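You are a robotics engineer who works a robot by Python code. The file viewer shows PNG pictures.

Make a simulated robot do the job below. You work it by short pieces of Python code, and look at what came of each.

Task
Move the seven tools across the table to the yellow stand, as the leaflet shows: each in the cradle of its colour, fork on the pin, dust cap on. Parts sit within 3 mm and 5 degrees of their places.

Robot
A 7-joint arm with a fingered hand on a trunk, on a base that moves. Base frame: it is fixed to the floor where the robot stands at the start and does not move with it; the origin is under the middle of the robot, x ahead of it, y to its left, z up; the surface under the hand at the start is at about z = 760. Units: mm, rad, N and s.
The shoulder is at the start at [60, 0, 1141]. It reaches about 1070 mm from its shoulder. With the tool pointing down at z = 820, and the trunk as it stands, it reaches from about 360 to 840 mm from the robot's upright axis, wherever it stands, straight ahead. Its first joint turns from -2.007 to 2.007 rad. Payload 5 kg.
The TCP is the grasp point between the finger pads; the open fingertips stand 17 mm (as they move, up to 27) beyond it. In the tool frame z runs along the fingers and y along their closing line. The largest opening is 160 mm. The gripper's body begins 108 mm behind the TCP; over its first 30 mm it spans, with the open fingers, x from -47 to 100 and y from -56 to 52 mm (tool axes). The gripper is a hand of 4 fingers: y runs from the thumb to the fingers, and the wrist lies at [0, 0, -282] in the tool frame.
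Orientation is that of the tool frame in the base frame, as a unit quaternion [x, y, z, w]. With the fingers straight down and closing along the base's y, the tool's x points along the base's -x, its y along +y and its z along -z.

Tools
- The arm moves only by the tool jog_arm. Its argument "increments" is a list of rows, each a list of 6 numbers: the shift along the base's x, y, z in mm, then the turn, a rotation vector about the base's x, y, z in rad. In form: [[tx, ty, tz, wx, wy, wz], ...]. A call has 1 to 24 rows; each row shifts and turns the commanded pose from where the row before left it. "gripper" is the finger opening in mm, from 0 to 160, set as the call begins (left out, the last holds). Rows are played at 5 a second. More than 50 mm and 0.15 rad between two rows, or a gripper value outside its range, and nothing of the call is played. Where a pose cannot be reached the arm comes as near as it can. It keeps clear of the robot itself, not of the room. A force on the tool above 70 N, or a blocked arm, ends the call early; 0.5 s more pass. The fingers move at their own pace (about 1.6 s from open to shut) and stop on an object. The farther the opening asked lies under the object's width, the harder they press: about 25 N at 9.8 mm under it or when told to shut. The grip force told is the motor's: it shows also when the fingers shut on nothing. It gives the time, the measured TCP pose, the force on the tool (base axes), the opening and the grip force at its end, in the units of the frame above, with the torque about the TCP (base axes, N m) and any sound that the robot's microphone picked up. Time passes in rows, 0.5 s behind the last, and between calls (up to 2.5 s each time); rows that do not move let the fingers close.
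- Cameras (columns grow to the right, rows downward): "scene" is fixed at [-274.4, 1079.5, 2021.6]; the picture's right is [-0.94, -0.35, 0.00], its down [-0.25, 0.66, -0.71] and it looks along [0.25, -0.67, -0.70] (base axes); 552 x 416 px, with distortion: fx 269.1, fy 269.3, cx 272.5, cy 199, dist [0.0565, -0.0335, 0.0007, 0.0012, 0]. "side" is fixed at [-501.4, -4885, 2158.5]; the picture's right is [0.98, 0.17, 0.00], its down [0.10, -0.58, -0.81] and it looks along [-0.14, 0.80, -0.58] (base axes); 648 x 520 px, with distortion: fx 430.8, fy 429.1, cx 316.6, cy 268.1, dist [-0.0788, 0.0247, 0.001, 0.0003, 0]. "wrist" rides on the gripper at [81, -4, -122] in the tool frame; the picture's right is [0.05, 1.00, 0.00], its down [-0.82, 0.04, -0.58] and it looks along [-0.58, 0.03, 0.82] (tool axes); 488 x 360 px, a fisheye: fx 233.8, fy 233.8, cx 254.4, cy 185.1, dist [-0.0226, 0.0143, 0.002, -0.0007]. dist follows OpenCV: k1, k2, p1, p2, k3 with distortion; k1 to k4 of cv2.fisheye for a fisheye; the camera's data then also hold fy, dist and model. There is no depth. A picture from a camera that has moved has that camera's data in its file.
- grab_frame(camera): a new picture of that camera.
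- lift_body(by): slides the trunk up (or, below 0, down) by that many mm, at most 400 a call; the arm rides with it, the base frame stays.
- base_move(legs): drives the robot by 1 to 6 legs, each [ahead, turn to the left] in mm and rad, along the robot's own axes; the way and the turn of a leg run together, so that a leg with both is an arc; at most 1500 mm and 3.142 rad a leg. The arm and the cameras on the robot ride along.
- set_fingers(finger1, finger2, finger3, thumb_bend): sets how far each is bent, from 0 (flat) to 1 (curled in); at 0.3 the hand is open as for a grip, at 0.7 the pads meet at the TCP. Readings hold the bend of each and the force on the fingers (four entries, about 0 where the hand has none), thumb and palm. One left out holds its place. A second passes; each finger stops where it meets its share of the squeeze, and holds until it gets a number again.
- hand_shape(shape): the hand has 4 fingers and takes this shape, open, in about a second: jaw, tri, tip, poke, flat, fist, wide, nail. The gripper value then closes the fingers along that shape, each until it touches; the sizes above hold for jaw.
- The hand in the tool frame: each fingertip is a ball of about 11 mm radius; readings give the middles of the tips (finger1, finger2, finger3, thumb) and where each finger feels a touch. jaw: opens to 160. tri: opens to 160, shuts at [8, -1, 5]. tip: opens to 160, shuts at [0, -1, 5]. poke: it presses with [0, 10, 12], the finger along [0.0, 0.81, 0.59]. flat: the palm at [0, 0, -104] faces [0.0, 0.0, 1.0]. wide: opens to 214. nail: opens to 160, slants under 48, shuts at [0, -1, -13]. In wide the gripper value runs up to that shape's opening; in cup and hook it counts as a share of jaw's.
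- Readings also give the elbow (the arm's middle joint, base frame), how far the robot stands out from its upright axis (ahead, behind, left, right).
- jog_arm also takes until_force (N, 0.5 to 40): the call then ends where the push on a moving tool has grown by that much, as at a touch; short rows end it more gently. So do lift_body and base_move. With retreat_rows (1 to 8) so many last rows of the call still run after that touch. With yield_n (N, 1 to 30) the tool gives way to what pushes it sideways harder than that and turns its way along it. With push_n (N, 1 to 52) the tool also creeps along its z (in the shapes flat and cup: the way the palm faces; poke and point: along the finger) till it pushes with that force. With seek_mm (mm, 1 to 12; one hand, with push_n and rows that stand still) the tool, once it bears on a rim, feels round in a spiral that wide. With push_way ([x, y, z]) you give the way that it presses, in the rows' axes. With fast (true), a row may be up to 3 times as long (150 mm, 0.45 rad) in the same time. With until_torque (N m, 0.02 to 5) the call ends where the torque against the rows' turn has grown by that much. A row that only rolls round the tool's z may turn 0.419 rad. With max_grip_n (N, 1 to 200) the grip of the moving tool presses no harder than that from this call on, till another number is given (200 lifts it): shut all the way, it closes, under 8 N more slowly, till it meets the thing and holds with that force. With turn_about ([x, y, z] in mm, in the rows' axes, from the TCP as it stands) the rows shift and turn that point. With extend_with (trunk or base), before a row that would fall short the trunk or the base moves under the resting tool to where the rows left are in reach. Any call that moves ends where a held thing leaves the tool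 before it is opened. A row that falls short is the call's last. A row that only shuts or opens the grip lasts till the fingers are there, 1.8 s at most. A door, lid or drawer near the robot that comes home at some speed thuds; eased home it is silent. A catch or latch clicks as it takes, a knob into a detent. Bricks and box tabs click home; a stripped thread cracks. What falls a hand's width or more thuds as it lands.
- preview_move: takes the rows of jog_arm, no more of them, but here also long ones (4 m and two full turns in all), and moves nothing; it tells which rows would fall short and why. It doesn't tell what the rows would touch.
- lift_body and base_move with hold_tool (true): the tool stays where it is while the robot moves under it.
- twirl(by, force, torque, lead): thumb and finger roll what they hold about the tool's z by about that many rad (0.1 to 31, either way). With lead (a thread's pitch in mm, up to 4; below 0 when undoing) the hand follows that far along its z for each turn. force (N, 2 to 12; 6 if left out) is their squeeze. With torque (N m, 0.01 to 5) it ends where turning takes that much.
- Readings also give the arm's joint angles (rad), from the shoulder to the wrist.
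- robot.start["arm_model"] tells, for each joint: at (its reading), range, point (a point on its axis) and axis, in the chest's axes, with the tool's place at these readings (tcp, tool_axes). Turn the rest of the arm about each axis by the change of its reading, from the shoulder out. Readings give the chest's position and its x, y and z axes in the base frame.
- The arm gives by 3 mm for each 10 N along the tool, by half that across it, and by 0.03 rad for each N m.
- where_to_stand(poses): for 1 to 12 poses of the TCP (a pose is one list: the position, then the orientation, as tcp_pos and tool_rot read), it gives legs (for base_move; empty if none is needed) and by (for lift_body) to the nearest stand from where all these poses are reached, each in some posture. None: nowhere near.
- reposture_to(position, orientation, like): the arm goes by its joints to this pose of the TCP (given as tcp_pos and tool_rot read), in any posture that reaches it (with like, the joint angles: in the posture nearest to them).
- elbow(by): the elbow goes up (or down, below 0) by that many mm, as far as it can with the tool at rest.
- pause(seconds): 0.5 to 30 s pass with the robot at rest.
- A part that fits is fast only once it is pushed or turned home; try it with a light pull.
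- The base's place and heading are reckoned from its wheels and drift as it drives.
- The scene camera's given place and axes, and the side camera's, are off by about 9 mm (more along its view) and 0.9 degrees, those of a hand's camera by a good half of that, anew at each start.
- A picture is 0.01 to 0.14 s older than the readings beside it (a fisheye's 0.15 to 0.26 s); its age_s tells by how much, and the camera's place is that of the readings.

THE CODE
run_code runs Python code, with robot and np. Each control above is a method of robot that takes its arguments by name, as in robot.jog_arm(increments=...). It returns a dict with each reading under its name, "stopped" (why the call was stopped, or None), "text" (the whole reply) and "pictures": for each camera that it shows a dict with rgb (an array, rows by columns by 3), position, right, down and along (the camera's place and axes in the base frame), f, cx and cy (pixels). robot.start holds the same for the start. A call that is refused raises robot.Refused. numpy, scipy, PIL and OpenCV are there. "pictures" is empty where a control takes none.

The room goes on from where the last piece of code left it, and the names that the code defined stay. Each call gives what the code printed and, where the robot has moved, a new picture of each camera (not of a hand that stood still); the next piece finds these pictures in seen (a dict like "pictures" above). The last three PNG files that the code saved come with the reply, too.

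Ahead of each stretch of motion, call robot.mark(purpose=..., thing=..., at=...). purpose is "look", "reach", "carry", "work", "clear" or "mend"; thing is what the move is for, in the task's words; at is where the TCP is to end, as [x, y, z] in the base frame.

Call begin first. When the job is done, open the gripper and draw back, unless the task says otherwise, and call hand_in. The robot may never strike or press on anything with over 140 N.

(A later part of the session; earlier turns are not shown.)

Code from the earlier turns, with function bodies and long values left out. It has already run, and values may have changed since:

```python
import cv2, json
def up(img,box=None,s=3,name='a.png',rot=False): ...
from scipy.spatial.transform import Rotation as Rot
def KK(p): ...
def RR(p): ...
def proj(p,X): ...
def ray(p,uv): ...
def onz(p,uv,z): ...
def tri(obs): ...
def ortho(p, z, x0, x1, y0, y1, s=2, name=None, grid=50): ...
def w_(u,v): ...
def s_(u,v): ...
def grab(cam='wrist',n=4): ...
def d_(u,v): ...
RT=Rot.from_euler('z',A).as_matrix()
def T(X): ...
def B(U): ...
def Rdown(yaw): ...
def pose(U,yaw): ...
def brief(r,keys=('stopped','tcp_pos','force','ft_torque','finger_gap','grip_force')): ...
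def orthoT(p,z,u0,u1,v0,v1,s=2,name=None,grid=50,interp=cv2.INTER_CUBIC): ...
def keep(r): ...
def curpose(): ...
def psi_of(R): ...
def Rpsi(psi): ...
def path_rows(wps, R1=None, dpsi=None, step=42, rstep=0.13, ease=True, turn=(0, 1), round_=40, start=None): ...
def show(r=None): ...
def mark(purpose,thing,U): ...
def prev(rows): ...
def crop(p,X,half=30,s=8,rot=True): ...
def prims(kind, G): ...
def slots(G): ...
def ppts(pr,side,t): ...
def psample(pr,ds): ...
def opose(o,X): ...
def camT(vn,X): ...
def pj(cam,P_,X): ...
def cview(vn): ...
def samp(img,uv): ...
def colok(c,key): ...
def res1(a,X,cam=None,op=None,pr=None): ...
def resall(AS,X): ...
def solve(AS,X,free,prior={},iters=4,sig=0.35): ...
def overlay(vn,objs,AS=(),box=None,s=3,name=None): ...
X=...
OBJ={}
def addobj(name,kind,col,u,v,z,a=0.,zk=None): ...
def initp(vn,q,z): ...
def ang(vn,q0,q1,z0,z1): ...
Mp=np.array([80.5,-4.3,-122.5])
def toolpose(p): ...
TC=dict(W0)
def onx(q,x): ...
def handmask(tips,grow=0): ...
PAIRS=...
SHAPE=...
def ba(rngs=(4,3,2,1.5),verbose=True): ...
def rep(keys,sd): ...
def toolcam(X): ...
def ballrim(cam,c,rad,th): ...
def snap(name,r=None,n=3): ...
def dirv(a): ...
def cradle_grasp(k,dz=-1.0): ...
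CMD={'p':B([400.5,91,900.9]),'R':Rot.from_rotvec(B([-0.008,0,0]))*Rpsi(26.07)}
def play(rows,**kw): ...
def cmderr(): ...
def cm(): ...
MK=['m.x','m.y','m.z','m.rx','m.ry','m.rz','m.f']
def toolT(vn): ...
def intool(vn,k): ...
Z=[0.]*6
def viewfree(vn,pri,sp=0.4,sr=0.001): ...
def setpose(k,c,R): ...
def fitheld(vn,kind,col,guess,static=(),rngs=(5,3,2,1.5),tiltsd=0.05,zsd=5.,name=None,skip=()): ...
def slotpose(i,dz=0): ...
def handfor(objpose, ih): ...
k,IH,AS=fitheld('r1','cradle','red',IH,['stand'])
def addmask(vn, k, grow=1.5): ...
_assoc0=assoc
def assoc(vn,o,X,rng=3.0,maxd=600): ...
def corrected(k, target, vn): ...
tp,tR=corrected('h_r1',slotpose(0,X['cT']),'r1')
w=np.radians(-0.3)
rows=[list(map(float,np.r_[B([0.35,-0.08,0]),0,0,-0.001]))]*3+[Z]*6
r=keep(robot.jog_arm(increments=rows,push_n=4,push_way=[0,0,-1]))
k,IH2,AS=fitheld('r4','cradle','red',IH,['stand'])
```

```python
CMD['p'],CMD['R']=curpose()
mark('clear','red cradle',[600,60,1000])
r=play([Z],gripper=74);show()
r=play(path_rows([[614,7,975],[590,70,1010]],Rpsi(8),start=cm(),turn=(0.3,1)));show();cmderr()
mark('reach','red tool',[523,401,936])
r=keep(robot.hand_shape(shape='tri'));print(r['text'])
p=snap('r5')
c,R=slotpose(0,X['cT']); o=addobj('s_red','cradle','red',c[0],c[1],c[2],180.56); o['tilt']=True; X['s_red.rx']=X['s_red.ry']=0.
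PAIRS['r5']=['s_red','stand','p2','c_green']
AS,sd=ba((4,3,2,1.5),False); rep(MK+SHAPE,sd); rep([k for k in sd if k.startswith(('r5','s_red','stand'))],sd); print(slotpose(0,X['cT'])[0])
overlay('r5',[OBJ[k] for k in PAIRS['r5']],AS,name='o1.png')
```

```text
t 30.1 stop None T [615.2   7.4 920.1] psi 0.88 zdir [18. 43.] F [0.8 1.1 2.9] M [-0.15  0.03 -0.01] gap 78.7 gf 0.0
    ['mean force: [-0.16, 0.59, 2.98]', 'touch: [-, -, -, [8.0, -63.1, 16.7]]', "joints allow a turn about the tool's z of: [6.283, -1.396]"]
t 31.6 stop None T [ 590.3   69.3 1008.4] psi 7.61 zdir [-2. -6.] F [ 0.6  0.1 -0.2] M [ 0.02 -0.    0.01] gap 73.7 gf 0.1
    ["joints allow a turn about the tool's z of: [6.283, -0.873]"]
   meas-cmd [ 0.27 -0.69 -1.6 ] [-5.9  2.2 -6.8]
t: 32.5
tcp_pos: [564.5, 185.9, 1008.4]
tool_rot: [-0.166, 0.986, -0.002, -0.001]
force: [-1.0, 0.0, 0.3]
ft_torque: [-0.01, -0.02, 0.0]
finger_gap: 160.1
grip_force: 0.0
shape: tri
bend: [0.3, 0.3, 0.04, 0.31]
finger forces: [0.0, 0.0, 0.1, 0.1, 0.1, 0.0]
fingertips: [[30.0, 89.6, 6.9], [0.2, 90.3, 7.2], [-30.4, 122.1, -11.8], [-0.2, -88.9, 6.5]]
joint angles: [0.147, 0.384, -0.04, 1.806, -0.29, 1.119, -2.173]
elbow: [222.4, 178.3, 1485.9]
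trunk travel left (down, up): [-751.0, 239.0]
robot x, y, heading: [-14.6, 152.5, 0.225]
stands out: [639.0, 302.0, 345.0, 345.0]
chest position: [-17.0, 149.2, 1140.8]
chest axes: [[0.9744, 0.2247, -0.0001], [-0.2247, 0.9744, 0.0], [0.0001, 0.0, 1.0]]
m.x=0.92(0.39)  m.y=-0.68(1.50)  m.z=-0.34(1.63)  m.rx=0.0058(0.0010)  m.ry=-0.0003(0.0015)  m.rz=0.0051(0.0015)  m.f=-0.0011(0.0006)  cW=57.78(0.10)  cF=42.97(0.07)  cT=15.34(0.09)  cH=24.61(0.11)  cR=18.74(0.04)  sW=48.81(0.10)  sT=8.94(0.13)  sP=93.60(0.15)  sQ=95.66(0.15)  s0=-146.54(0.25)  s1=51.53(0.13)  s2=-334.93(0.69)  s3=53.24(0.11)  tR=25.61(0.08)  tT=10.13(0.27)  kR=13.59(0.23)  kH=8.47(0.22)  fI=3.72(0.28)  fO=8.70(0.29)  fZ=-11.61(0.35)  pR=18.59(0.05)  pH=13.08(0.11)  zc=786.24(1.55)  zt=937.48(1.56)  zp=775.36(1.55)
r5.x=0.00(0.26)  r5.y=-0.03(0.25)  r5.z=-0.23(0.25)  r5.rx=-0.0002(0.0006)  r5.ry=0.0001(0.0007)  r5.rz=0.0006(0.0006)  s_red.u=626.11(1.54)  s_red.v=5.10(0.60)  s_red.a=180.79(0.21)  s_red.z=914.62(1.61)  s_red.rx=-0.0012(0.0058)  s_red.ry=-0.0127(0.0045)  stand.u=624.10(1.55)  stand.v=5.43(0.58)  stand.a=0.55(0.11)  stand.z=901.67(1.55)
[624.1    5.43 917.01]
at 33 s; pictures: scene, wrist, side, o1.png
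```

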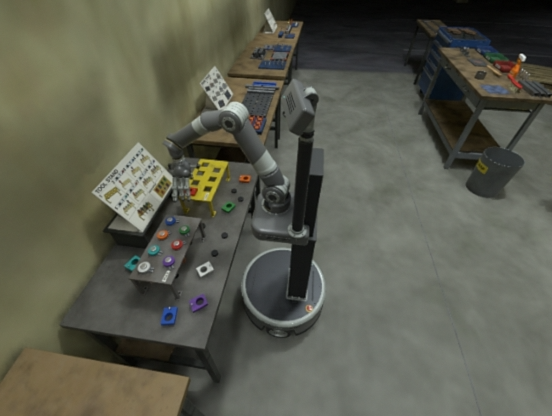

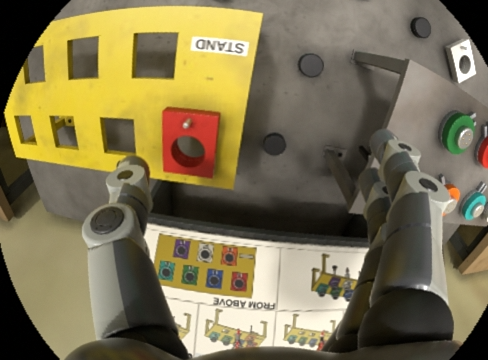

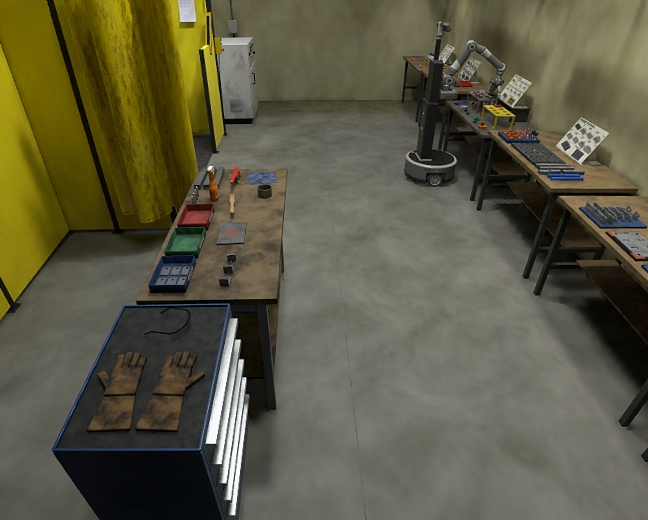

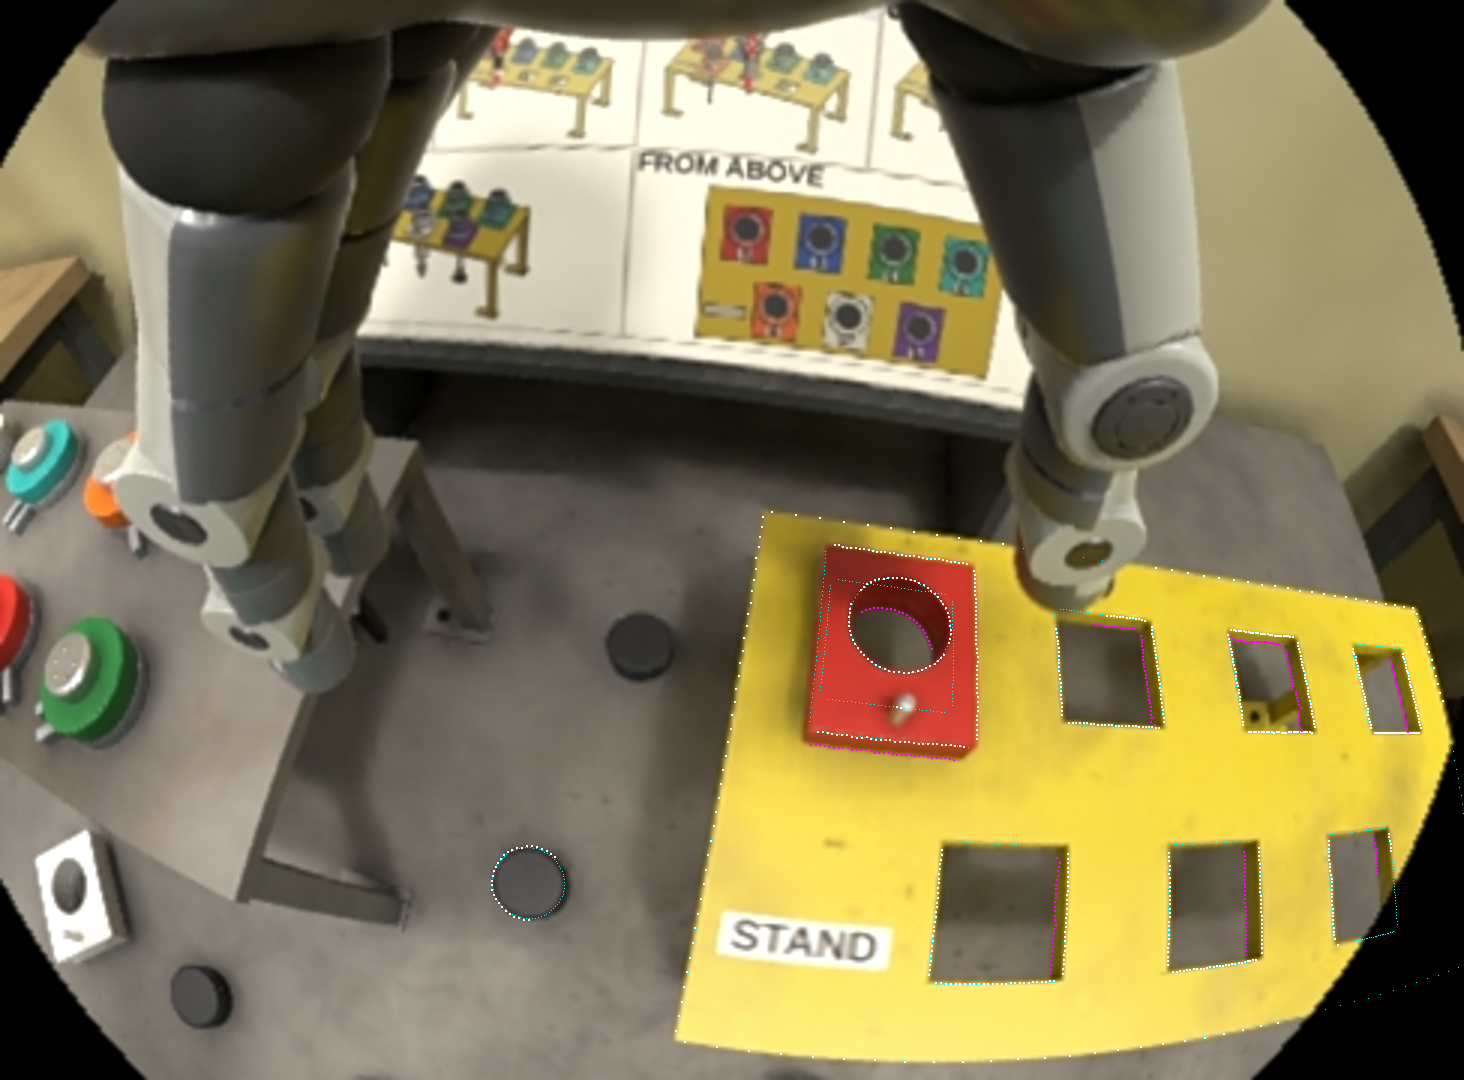

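```python
src=open('fit.py').read()
src=src.replace("img=p['_f']; cam","img=p['_f']; lin=(img/255.)**GAM; cam")
src=src.replace("prof=(samp(img,uv)+samp(img,uv+0.7*tg[idx,None,:])+samp(img,uv-0.7*tg[idx,None,:]))/3",
 "prof=(samp(lin,uv)+samp(lin,uv+0.7*tg[idx,None,:])+samp(lin,uv-0.7*tg[idx,None,:]))/3; mm=prof.mean(1,keepdims=True)+1e-4; mm=0.5*mm+0.5*mm.mean(2,keepdims=True); prof=prof*255*mm**(1/GAM-1)/GAM")
src=src.replace("def assoc(","def _assoc0(")
open('fit2.py','w').write(src); exec(src)
for vn in('r2','r3','r4'): addmask(vn,'h_'+vn)
PAIRS['r3']=['stand','p2','h_r3']
Xs={}
for GAM in(1.0,1.5,2.2,2.8):
    AS,sd=ba((2,1.5,1.5),False); r_=np.concatenate(resall(AS,X))
    print('GAM',GAM,len(r_),'mad %.4f'%(np.median(np.abs(r_))*1.48)); rep([k for k in X if k.startswith('bias')]+['cW','cF','cR','cT','cH','sW','sP','sQ','pR','tR','s_red.u','s_red.v','s_red.z','s_red.ry','stand.u','stand.v','stand.z','h_r3.u','h_r3.v','h_r3.z','h_r3.ry']+MK,sd); Xs[GAM]=dict(X)
```

```text
GAM 1.0 7911 mad 0.1561
bias_col=-0.02(0.03)  bias_black=0.17(0.04)  bias_yellow=0.26(0.04)  bias_white=0.05(0.03)  bias_steel=0.04(0.15)  bias_knob=-0.07(0.13)  cW=57.80(0.10)  cF=42.99(0.07)  cR=18.76(0.03)  cT=15.35(0.09)  cH=24.73(0.11)  sW=48.85(0.09)  sP=93.66(0.14)  sQ=95.75(0.15)  pR=18.58(0.05)  tR=25.62(0.08)  s_red.u=626.17(1.47)  s_red.v=5.14(0.55)  s_red.z=914.77(1.60)  s_red.ry=-0.0132(0.0045)  stand.u=624.21(1.48)  stand.v=5.47(0.53)  stand.z=901.78(1.55)  h_r3.u=624.15(1.46)  h_r3.v=5.87(0.53)  h_r3.z=925.73(1.55)  h_r3.ry=0.0075(0.0023)  m.x=0.83(0.39)  m.y=-0.90(1.43)  m.z=-0.59(1.59)  m.rx=0.0057(0.0009)  m.ry=0.0002(0.0014)  m.rz=0.0042(0.0014)  m.f=-0.0010(0.0006)
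GAM 1.5 7965 mad 0.1446
bias_col=-0.07(0.03)  bias_black=0.20(0.04)  bias_yellow=0.18(0.04)  bias_white=-0.01(0.03)  bias_steel=0.04(0.15)  bias_knob=-0.05(0.13)  cW=57.74(0.10)  cF=42.94(0.07)  cR=18.84(0.03)  cT=15.55(0.09)  cH=25.15(0.11)  sW=48.91(0.09)  sP=93.66(0.14)  sQ=95.72(0.15)  pR=18.59(0.05)  tR=25.68(0.08)  s_red.u=625.37(1.46)  s_red.v=5.49(0.55)  s_red.z=915.94(1.60)  s_red.ry=-0.0094(0.0044)  stand.u=623.99(1.48)  stand.v=5.52(0.53)  stand.z=901.70(1.55)  h_r3.u=623.76(1.46)  h_r3.v=5.89(0.53)  h_r3.z=925.85(1.55)  h_r3.ry=0.0099(0.0022)  m.x=0.82(0.39)  m.y=-1.11(1.43)  m.z=-0.73(1.59)  m.rx=0.0056(0.0009)  m.ry=0.0008(0.0014)  m.rz=0.0042(0.0014)  m.f=-0.0010(0.0006)
GAM 2.2 8065 mad 0.1541
bias_col=-0.14(0.03)  bias_black=0.24(0.04)  bias_yellow=0.09(0.04)  bias_white=-0.09(0.03)  bias_steel=0.03(0.15)  bias_knob=-0.06(0.13)  cW=57.64(0.10)  cF=42.87(0.07)  cR=18.93(0.03)  cT=15.76(0.09)  cH=25.62(0.11)  sW=49.01(0.09)  sP=93.64(0.14)  sQ=95.66(0.15)  pR=18.61(0.05)  tR=25.71(0.07)  s_red.u=624.38(1.46)  s_red.v=5.90(0.55)  s_red.z=917.40(1.60)  s_red.ry=-0.0044(0.0043)  stand.u=623.73(1.48)  stand.v=5.54(0.53)  stand.z=901.58(1.55)  h_r3.u=623.33(1.46)  h_r3.v=5.85(0.53)  h_r3.z=925.90(1.55)  h_r3.ry=0.0116(0.0022)  m.x=0.80(0.39)  m.y=-1.35(1.43)  m.z=-0.80(1.59)  m.rx=0.0056(0.0009)  m.ry=0.0014(0.0014)  m.rz=0.0045(0.0013)  m.f=-0.0011(0.0006)
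GAM 2.8 8070 mad 0.1657
bias_col=-0.20(0.03)  bias_black=0.28(0.04)  bias_yellow=0.02(0.04)  bias_white=-0.16(0.03)  bias_steel=0.03(0.15)  bias_knob=-0.07(0.14)  cW=57.57(0.10)  cF=42.82(0.07)  cR=18.99(0.03)  cT=15.88(0.09)  cH=26.01(0.12)  sW=49.09(0.09)  sP=93.63(0.14)  sQ=95.63(0.14)  pR=18.62(0.05)  tR=25.73(0.07)  s_red.u=623.74(1.46)  s_red.v=6.22(0.55)  s_red.z=918.41(1.60)  s_red.ry=-0.0011(0.0043)  stand.u=623.59(1.48)  stand.v=5.58(0.53)  stand.z=901.48(1.55)  h_r3.u=623.04(1.46)  h_r3.v=5.89(0.53)  h_r3.z=925.99(1.55)  h_r3.ry=0.0125(0.0023)  m.x=0.78(0.39)  m.y=-1.52(1.43)  m.z=-0.84(1.59)  m.rx=0.0054(0.0009)  m.ry=0.0021(0.0014)  m.rz=0.0047(0.0013)  m.f=-0.0013(0.0006)
at 33 s; pictures: none, as the robot has not moved
```

```python
GAM=2.2; X=dict(Xs[2.2])
def freefit(vn,k,rngs=(2,1.5)):
    X2=dict(X); o=dict(OBJ[k]); n='tmp'; o.update(name=n,tilt=True); o.pop('z',None); OBJ[n]=o
    c,R=opose(OBJ[k],X); X2[n+'.u'],X2[n+'.v'],X2[n+'.z']=c; X2[n+'.a']=X[k+'.a']; X2[n+'.rx']=X.get(k+'.rx',0.);X2[n+'.ry']=X.get(k+'.ry',0.)
    fr=[n+'.'+s for s in ['u','v','z','rx','ry']+(['a'] if o['kind']!='cap' else [])]
    for rg in rngs:
        AS1=_assoc0(vn,o,X2,rg); sd,r=solve(AS1,X2,fr,{},2)
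    c2,R2=opose(o,X2); tR=toolT(vn)[1]
    print(vn,k,'d in tool',(c2-c)@tR,'tilt',np.round((R2[:,2]-R[:,2])@tR*1000,1),'yaw %.2f'%(X2[n+'.a']-X[k+'.a']))
    for a in AS1:
        rr=res1(a,X2); print('    ',a['ip'],a['lev'],[(int(s),int((a['side']==s).sum()),round(float(np.median(rr[a['side']==s])),2)) for s in np.unique(a['side'])])
for vn,k in [('a5','c_red3'),('a4','c_red3'),('a2','c_red'),('a3','c_green'),('r5','s_red'),('r3','h_r3'),('r1','h_r1')]: freefit(vn,k)
overlay('r3',[OBJ['h_r3']],AS,box=(195,115,320,240),s=10,name='o1.png')
```

```text
a5 c_red3 d in tool [-0.19 -0.02  0.2 ] tilt [ 4. -2. -0.] yaw -0.02
     0 0 [(0, 38, -0.04), (1, 38, 0.03), (2, 40, -0.01), (3, 30, 0.04)]
     0 1 [(0, 38, 0.08)]
     1 0 [(0, 70, 0.03)]
     1 1 [(0, 10, 0.8)]
a4 c_red3 d in tool [-0.06  0.02  0.12] tilt [ 6.  -3.1 -0. ] yaw 0.04
     0 0 [(0, 38, -0.09), (1, 38, 0.06), (2, 40, 0.0), (3, 35, 0.02)]
     0 1 [(0, 38, 0.06)]
     1 0 [(0, 71, -0.01)]
     1 1 [(0, 12, 0.31)]
a2 c_red d in tool [-0.1   0.01  0.44] tilt [17.4  1.3  0.2] yaw -0.01
     0 0 [(1, 32, 0.13), (2, 40, -0.0), (3, 40, -0.02)]
     1 0 [(0, 59, -0.03)]
     1 1 [(0, 22, 0.39)]
a3 c_green d in tool [ 0.02 -0.07  0.08] tilt [3.4 0.  0. ] yaw 0.07
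     0 0 [(1, 38, 0.01), (2, 40, -0.03), (3, 40, -0.0)]
     0 1 [(2, 38, 0.0)]
     1 0 [(0, 76, 0.0)]
     1 1 [(0, 23, -0.02)]
r5 s_red d in tool [ 0.  0. -0.] tilt [ 0. -0.  0.] yaw 0.00
     0 0 [(0, 33, 0.07), (1, 34, -0.05), (2, 40, -0.0)]
     0 1 [(0, 34, -0.03)]
     1 0 [(0, 66, -0.06)]
     1 1 [(0, 22, -0.1)]
r3 h_r3 d in tool [0. 0. 0.] tilt [-0.  0.  0.] yaw -0.00
     0 0 [(0, 35, 0.05), (1, 38, -0.07), (2, 24, -0.04), (3, 7, 0.22)]
     0 1 [(0, 38, 0.01)]
     1 0 [(0, 74, -0.02)]
     1 1 [(0, 24, 0.0)]
r1 h_r1 d in tool [ 0.  0. -0.] tilt [-0. -0. -0.] yaw 0.00
     0 0 [(0, 35, 0.01), (1, 38, 0.01), (2, 25, -0.04), (3, 6, -0.16)]
     0 1 [(0, 38, 0.13)]
     1 0 [(0, 72, 0.03)]
     1 1 [(0, 24, 0.26)]
at 33 s; pictures: o1.png
```

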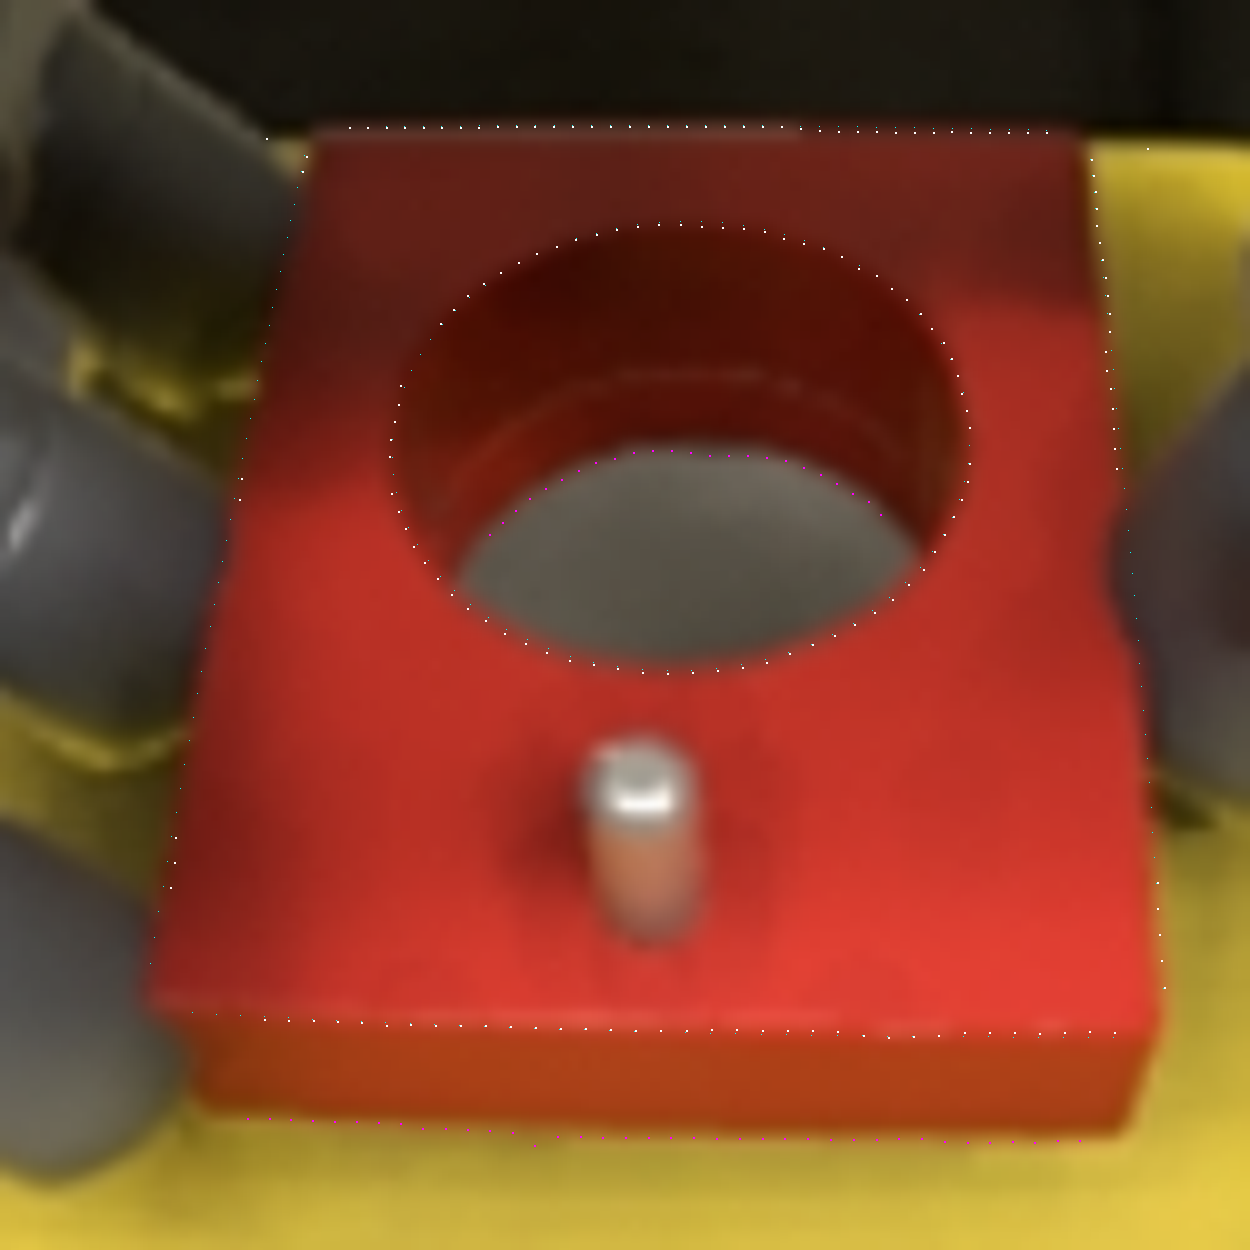

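```python
def handmask(tips,grow=0):
    m=np.zeros((360,488),np.uint8)
    for i,t in enumerate(tips):
        t=np.array(t,float)
        if i<3:
            if t[1]>105: ch=[t,[t[0],t[1]-25,t[2]-28],[t[0],74,-70],[t[0],58,-115]]
            else: ch=[t,[t[0],0.41*t[1]+39.5 if t[1]>50 else t[1]*0.6+30,-28+(t[2]-6)*(t[2]<4)],[t[0],66 if t[1]>50 else 66-(50-t[1])*0.4,-64],[t[0],56,-115]]
            rad=[11.5,14.5,16,20]
        else: ch=[t,[t[0],0.67*t[1]-22.4,-25+(t[2]-4)],[t[0],-70 if t[1]<-50 else -70+(50+t[1])*0.5,-62],[t[0],-50,-115]]; rad=[12.5,15,18,22]
        ch=np.array(ch)
        for a in range(3):
            for s in np.linspace(0,1,14):
                c=ch[a]*(1-s)+ch[a+1]*s; rr=rad[a]*(1-s)+rad[a+1]*s+grow
                d=c-Mp; D=np.linalg.norm(d); d/=D; e1=np.cross(d,[0,1,0.1]);e1/=np.linalg.norm(e1);e2=np.cross(d,e1)
                th=np.linspace(0,2*np.pi,24)[:,None]
                cv2.fillPoly(m,[np.round(proj(TC,c+rr*(np.cos(th)*e1+np.sin(th)*e2))).astype(np.int32)],1)
    return m>0
def tool_grasp(k,dpsi=0,dz=-1.5,ox=8):
    c,R=opose(OBJ[k],X); psi=(X[k+'.a']+dpsi)%360-180; Rm=T(Rpsi(psi).as_matrix().T).T
    return c-Rm[:,0]*ox+Rm[:,1]*0.5+np.array([0,0,dz]),psi
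g,psi=tool_grasp('t_red');print(g,psi)
rows=path_rows([[545,330,1010],g+[0,0,42]],Rpsi(psi),start=cm(),round_=60)+[Z]
print(prev(rows))
mark('reach','red tool',g)
r=play(rows,gripper=76);show();cmderr();print(r['fingertips'],r['joint angles'])
p=snap('t1')
PAIRS['t1']=['t_red','t_green','t_orange','t_teal','t_blue','t_purple','c_white','p0','p1']
AS,sd=ba((4,3,2,1.5),False); rep(MK+SHAPE,sd); rep([k for k in sd if k.startswith(('t1','t_red'))],sd)
overlay('t1',[OBJ[k] for k in PAIRS['t1']],AS,name='o1.png')
```

```text
[528.81 407.69 936.56] 42.494373206399786
every row is in reach
fingertips at the last pose, as now bent (base frame): [[347.0, 533.0, 970.0], [364.0, 557.0, 970.0], [356.0, 600.0, 989.0], [509.0, 452.0, 971.0]]
t 35.2 stop None T [529.1 408.9 976.1] psi 41.99 zdir [-4.  1.] F [-0.1 -0.4  0.5] M [-0.   -0.02  0.01] gap 76.0 gf 0.1
    ["joints allow a turn about the tool's z of: [6.283, -1.396]"]
   meas-cmd [ 0.33  1.22 -2.46] [ 0.9  4.4 -8.8]
[[30.2, 47.8, 6.1], [0.2, 47.8, 6.8], [-30.5, 123.5, -14.3], [-0.7, -50.8, 3.7]] [-0.311, 0.435, 0.213, 1.833, -0.389, 1.038, -1.983]
m.x=1.05(0.36)  m.y=-1.25(1.06)  m.z=-1.06(1.36)  m.rx=0.0060(0.0009)  m.ry=0.0010(0.0013)  m.rz=0.0046(0.0010)  m.f=-0.0013(0.0005)  cW=57.65(0.09)  cF=42.88(0.07)  cT=15.73(0.08)  cH=25.58(0.11)  cR=18.95(0.03)  sW=49.02(0.09)  sT=9.74(0.10)  sP=93.69(0.14)  sQ=95.65(0.14)  s0=-146.81(0.23)  s1=51.41(0.11)  s2=-334.63(0.64)  s3=53.30(0.10)  tR=25.68(0.05)  tT=11.32(0.14)  kR=13.50(0.08)  kH=8.31(0.11)  fI=4.04(0.08)  fO=8.65(0.08)  fZ=-12.27(0.20)  pR=18.60(0.05)  pH=13.56(0.11)  zc=786.27(1.54)  zt=937.47(1.54)  zp=775.65(1.54)
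t1.x=-0.39(0.33)  t1.y=-0.21(0.35)  t1.z=0.78(0.21)  t1.rx=-0.0018(0.0007)  t1.ry=-0.0009(0.0007)  t1.rz=-0.0004(0.0007)  t_red.u=523.75(0.79)  t_red.v=402.38(0.56)  t_red.a=-137.38(0.12)
at 35 s; pictures: scene, wrist, side, o1.png
```

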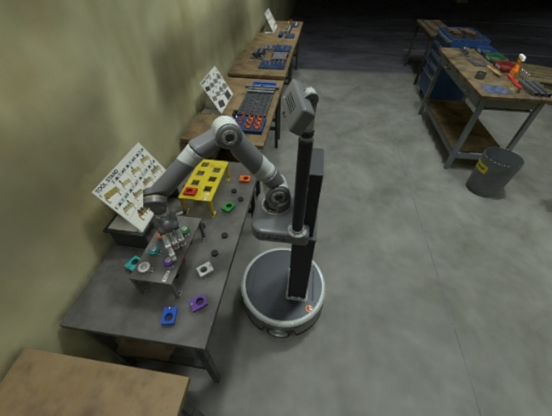

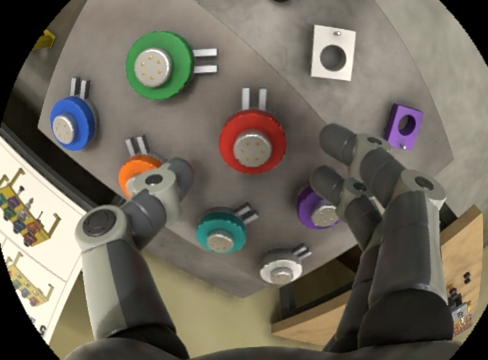

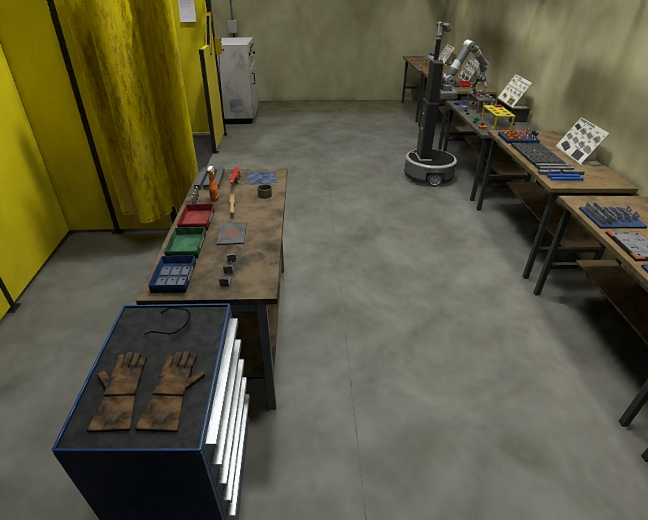

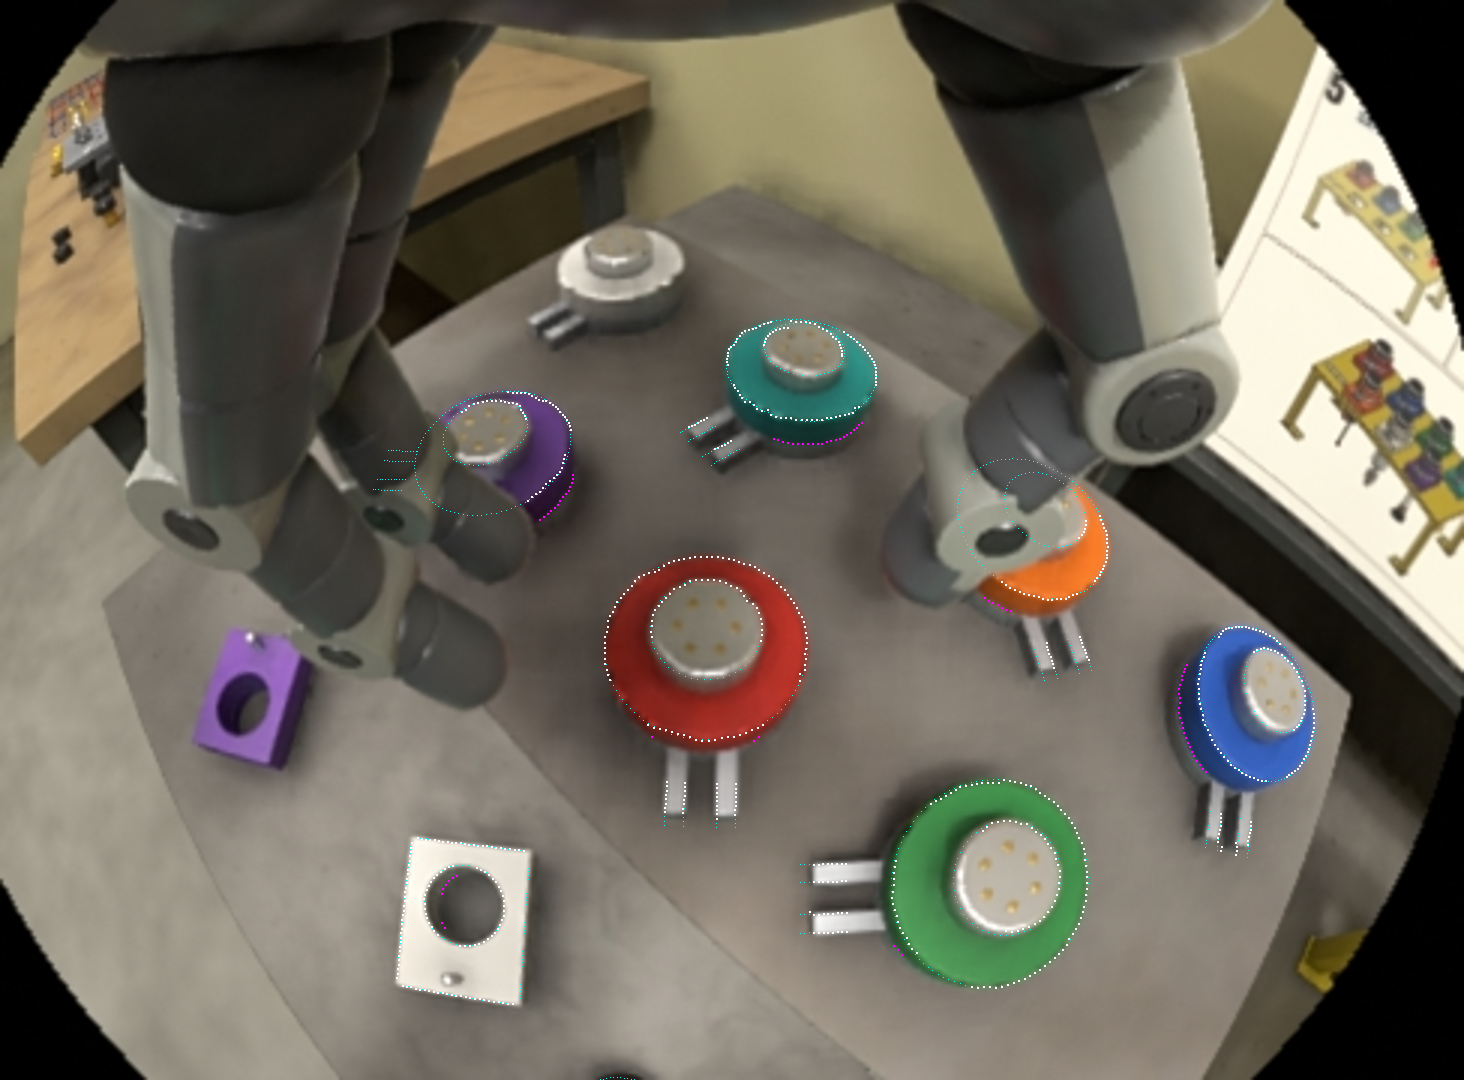

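```python
X['fL']=44.
def sync(vn=None):
    if vn: 
        c,R=toolT(vn); CMD['p']=B(c); CMD['R']=Rot.from_matrix(RT@R)
    else: CMD['p'],CMD['R']=curpose()
sync('t1')
g,psi=tool_grasp('t_red');print(g,psi)
r=play(path_rows([g],Rpsi(psi),start=cm(),step=16));show();cmderr()
if not r['stopped']:
    r=play([Z],gripper=22,max_grip_n=16);print(r['text'])
p=snap('t2')
k,IH,AS=fitheld('t2','tool','red',(np.array([8,-0.5,-1.5]),np.diag([1,-1,-1.])),['t_green','t_blue','t_teal','c_white'])
overlay('t2',[OBJ[k]],AS,name='o1.png')
```

```text
[529.3  408.16 935.97] 42.62465760387653
t 36.2 stop None T [529.2 407.8 937.7] psi 42.50 zdir [2. 1.] F [-0.4  0.1 -0.7] M [ 0.    0.   -0.01] gap 76.1 gf 0.1
    ["joints allow a turn about the tool's z of: [6.283, -1.396]"]
   meas-cmd [-0.08 -0.39  1.73] [ 0.5 -1.9 -2.2]
t: 37.7
tcp_pos: [437.4, 505.0, 937.6]
tool_rot: [-0.454, 0.891, 0.001, 0.001]
force: [0.9, 0.3, 0.2]
mean force: [0.52, -0.25, 0.17]
ft_torque: [0.08, 0.01, 0.02]
finger_gap: 42.1
grip_force: 16.0
shape: tri
bend: [0.63, 0.59, 0.13, 0.59]
finger forces: [3.7, 9.6, 0.1, 0.0, 14.5, 0.0]
fingertips: [[30.0, 25.5, 5.3], [0.0, 32.8, 6.9], [-30.9, 110.8, -4.9], [-0.4, -33.7, 4.1]]
touch: [[25.0, 19.0, 4.7], [0.8, 26.1, 7.6], -, [2.5, -25.3, 3.3]]
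joint angles: [-0.314, 0.489, 0.209, 1.866, -0.382, 0.929, -1.939]
elbow: [222.5, 279.4, 1464.9]
joints allow a turn about the tool's z of: [6.283, -1.396]
trunk travel left (down, up): [-751.0, 239.0]
robot x, y, heading: [-14.6, 152.5, 0.225]
stands out: [591.0, 302.0, 366.0, 345.0]
chest position: [-16.9, 149.4, 1140.7]
chest axes: [[0.9745, 0.2246, -0.0002], [-0.2246, 0.9745, -0.0001], [0.0002, 0.0002, 1.0]]
  view corr [np.float64(-0.42), np.float64(0.09), np.float64(0.95)] [np.float64(0.4), np.float64(-2.2), np.float64(0.3)] n 681 mad 0.20
  held [np.float64(523.57), np.float64(402.65), np.float64(937.3), np.float64(-137.1)] tilt 2.0 7.4 sd [0.15 0.12 0.27 5.53 4.67 0.12] n 131 mad 0.24 in tool [ 6.79  0.56 -0.09] [-8.9 -6.3] yaw -0.30
at 38 s; pictures: scene, wrist, side, o1.png
```

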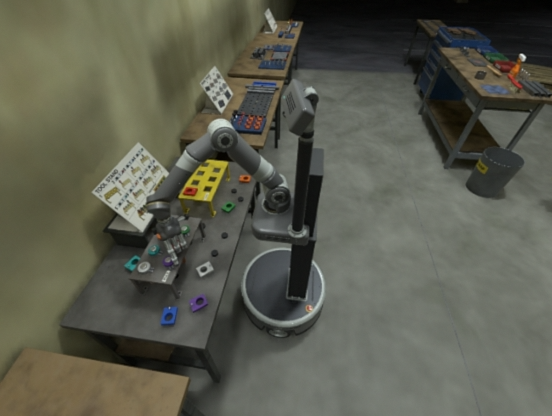

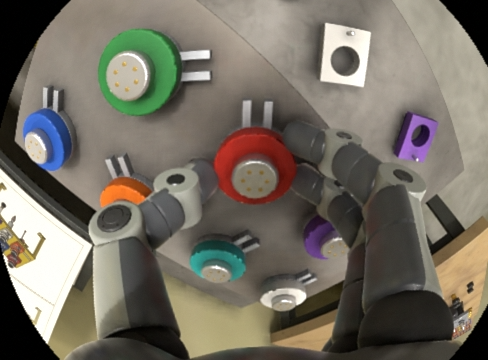

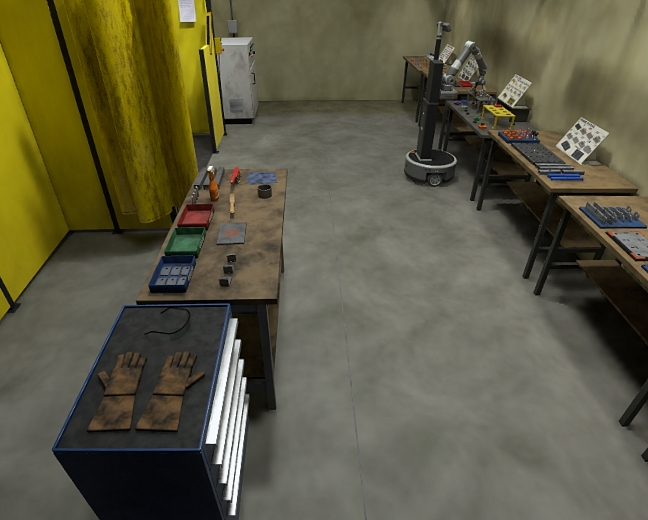

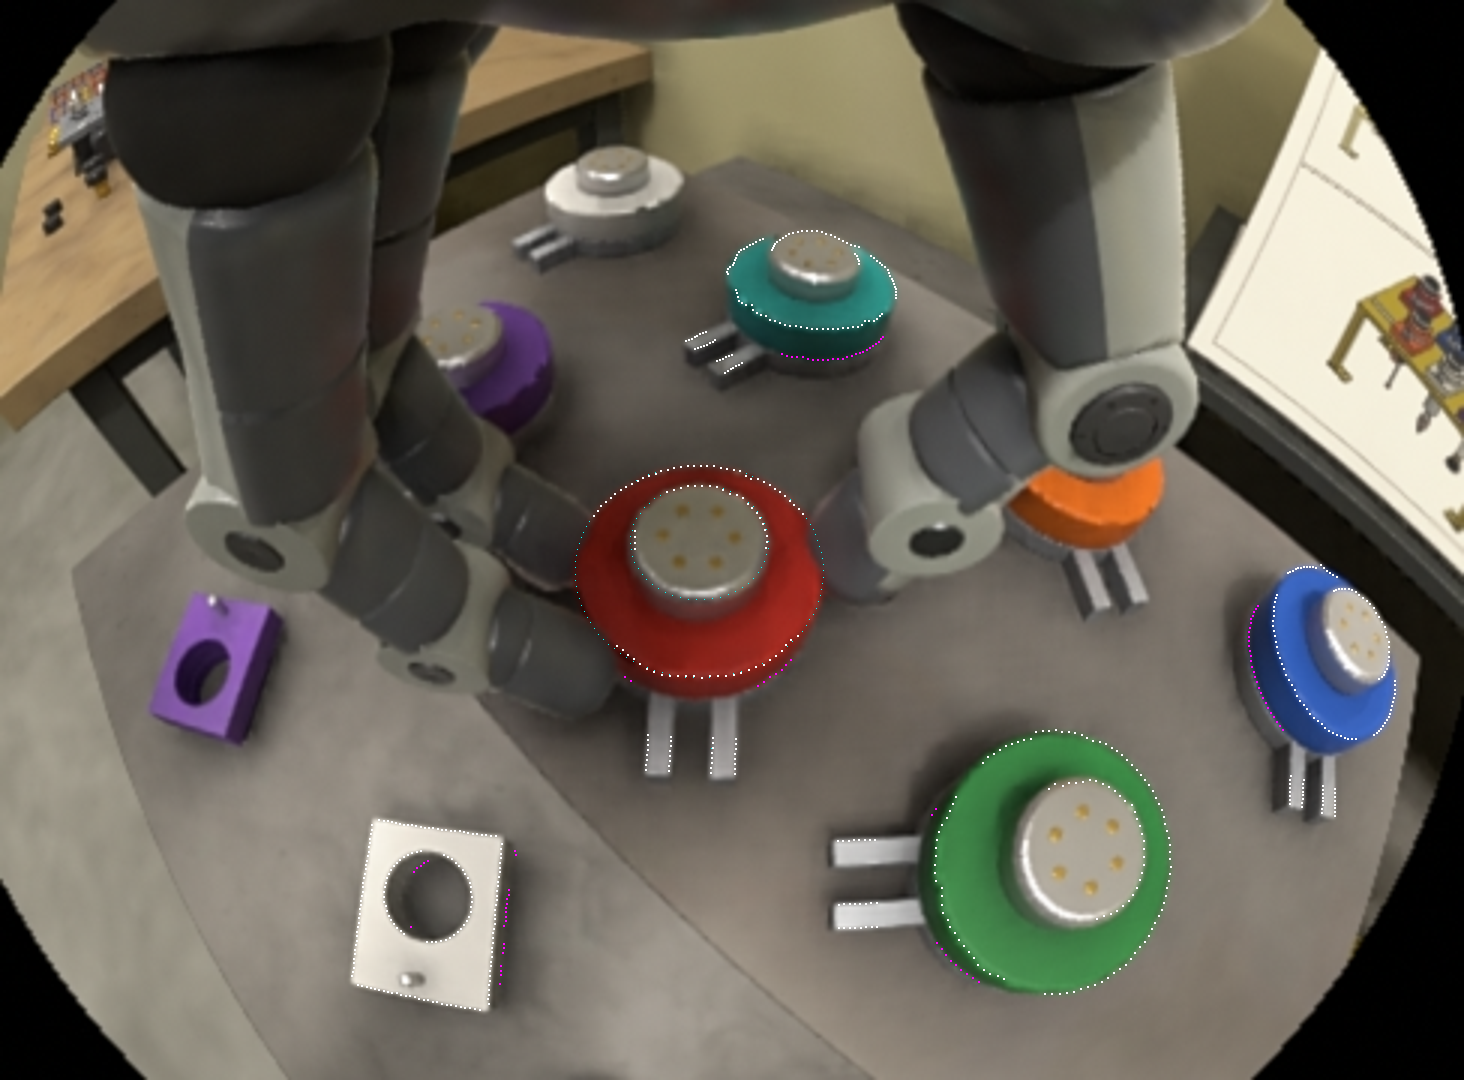

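```python
# while still in the rack the tool stands upright: that is the reference for its pose in the hand
c,R=toolT('t2'); o,Ro=opose(OBJ['h_t2'],X); Ro=Rot.from_euler('z',np.radians(X['h_t2.a'])).as_matrix()
IH=((o-c)@R,R.T@Ro); REF=(IH,intool('t2','h_t2'))
sync('t2'); g=T(CMD['p'])
def seat(k,dz):
    c,R=opose(OBJ[k],X); return c+[0,0,dz],Rot.from_euler('z',np.radians(X[k+'.a'])).as_matrix()
hp,hR=handfor(seat('s_red',183),IH);print(hp,psi_of(hR))
up_=[[0,0,z,0,0,0] for z in (5.,10.,18.,26.,32.,34.)]
st=(CMD['p']+[0,0,125],CMD['R'])
rows=up_+path_rows([[g[0],g[1],1112],[hp[0],hp[1]+25,1112],hp],hR,start=st,turn=(0.12,0.9),round_=[25,25],ease=True)+[Z,Z]
print(len(rows),prev(rows))
mark('carry','red tool',hp-[0,0,163])
r=play(rows);show();cmderr();print(r['finger forces'])
p=snap('t3')
k,IH3,AS=fitheld('t3','tool','red',IH,['stand','s_red'])
overlay('t3',[OBJ[k],OBJ['s_red']],AS,name='o1.png')
up(p['rgb'],(205,70,305,210),9,'z.png',True)
```

```text
[ 631.12    5.5  1100.33] 0.4335692738983534
21 every row is in reach
fingertips at the last pose, as now bent (base frame): [[583.0, 150.0, 1096.0], [611.0, 164.0, 1094.0], [624.0, 246.0, 1106.0], [625.0, 98.0, 1097.0]]
t 42.1 stop None T [ 631.9    5.8 1101.5] psi 0.67 zdir [ 1. -8.] F [-0.  -0.2 -4.3] M [ 0.02 -0.06 -0.01] gap 41.6 gf 16.0
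    ['mean force: [-0.05, -0.09, -4.52]', 'touch: [[24.8, 19.1, 4.7], [1.0, 26.2, 7.1], -, [1.7, -24.3, 3.9]]', "joints allow a turn about the tool's z of: [6.283, -0.873]"]
   meas-cmd [0.73 0.34 1.17] [-8.5  3.6  4.2]
[4.1, 10.4, 0.1, 0.0, 14.0, 0.1]
  view corr [np.float64(-0.88), np.float64(0.07), np.float64(0.03)] [np.float64(0.2), np.float64(-0.4), np.float64(0.2)] n 569 mad 0.19
  held [np.float64(623.82), np.float64(7.09), np.float64(1101.2), np.float64(-178.84)] tilt -22.6 32.0 sd [0.15 0.05 0.23 4.73 4.22 0.12] n 132 mad 0.28 in tool [ 7.07  1.15 -0.46] [-33.   15.3] yaw -0.39
at 42 s; pictures: scene, wrist, side, o1.png, z.png
```

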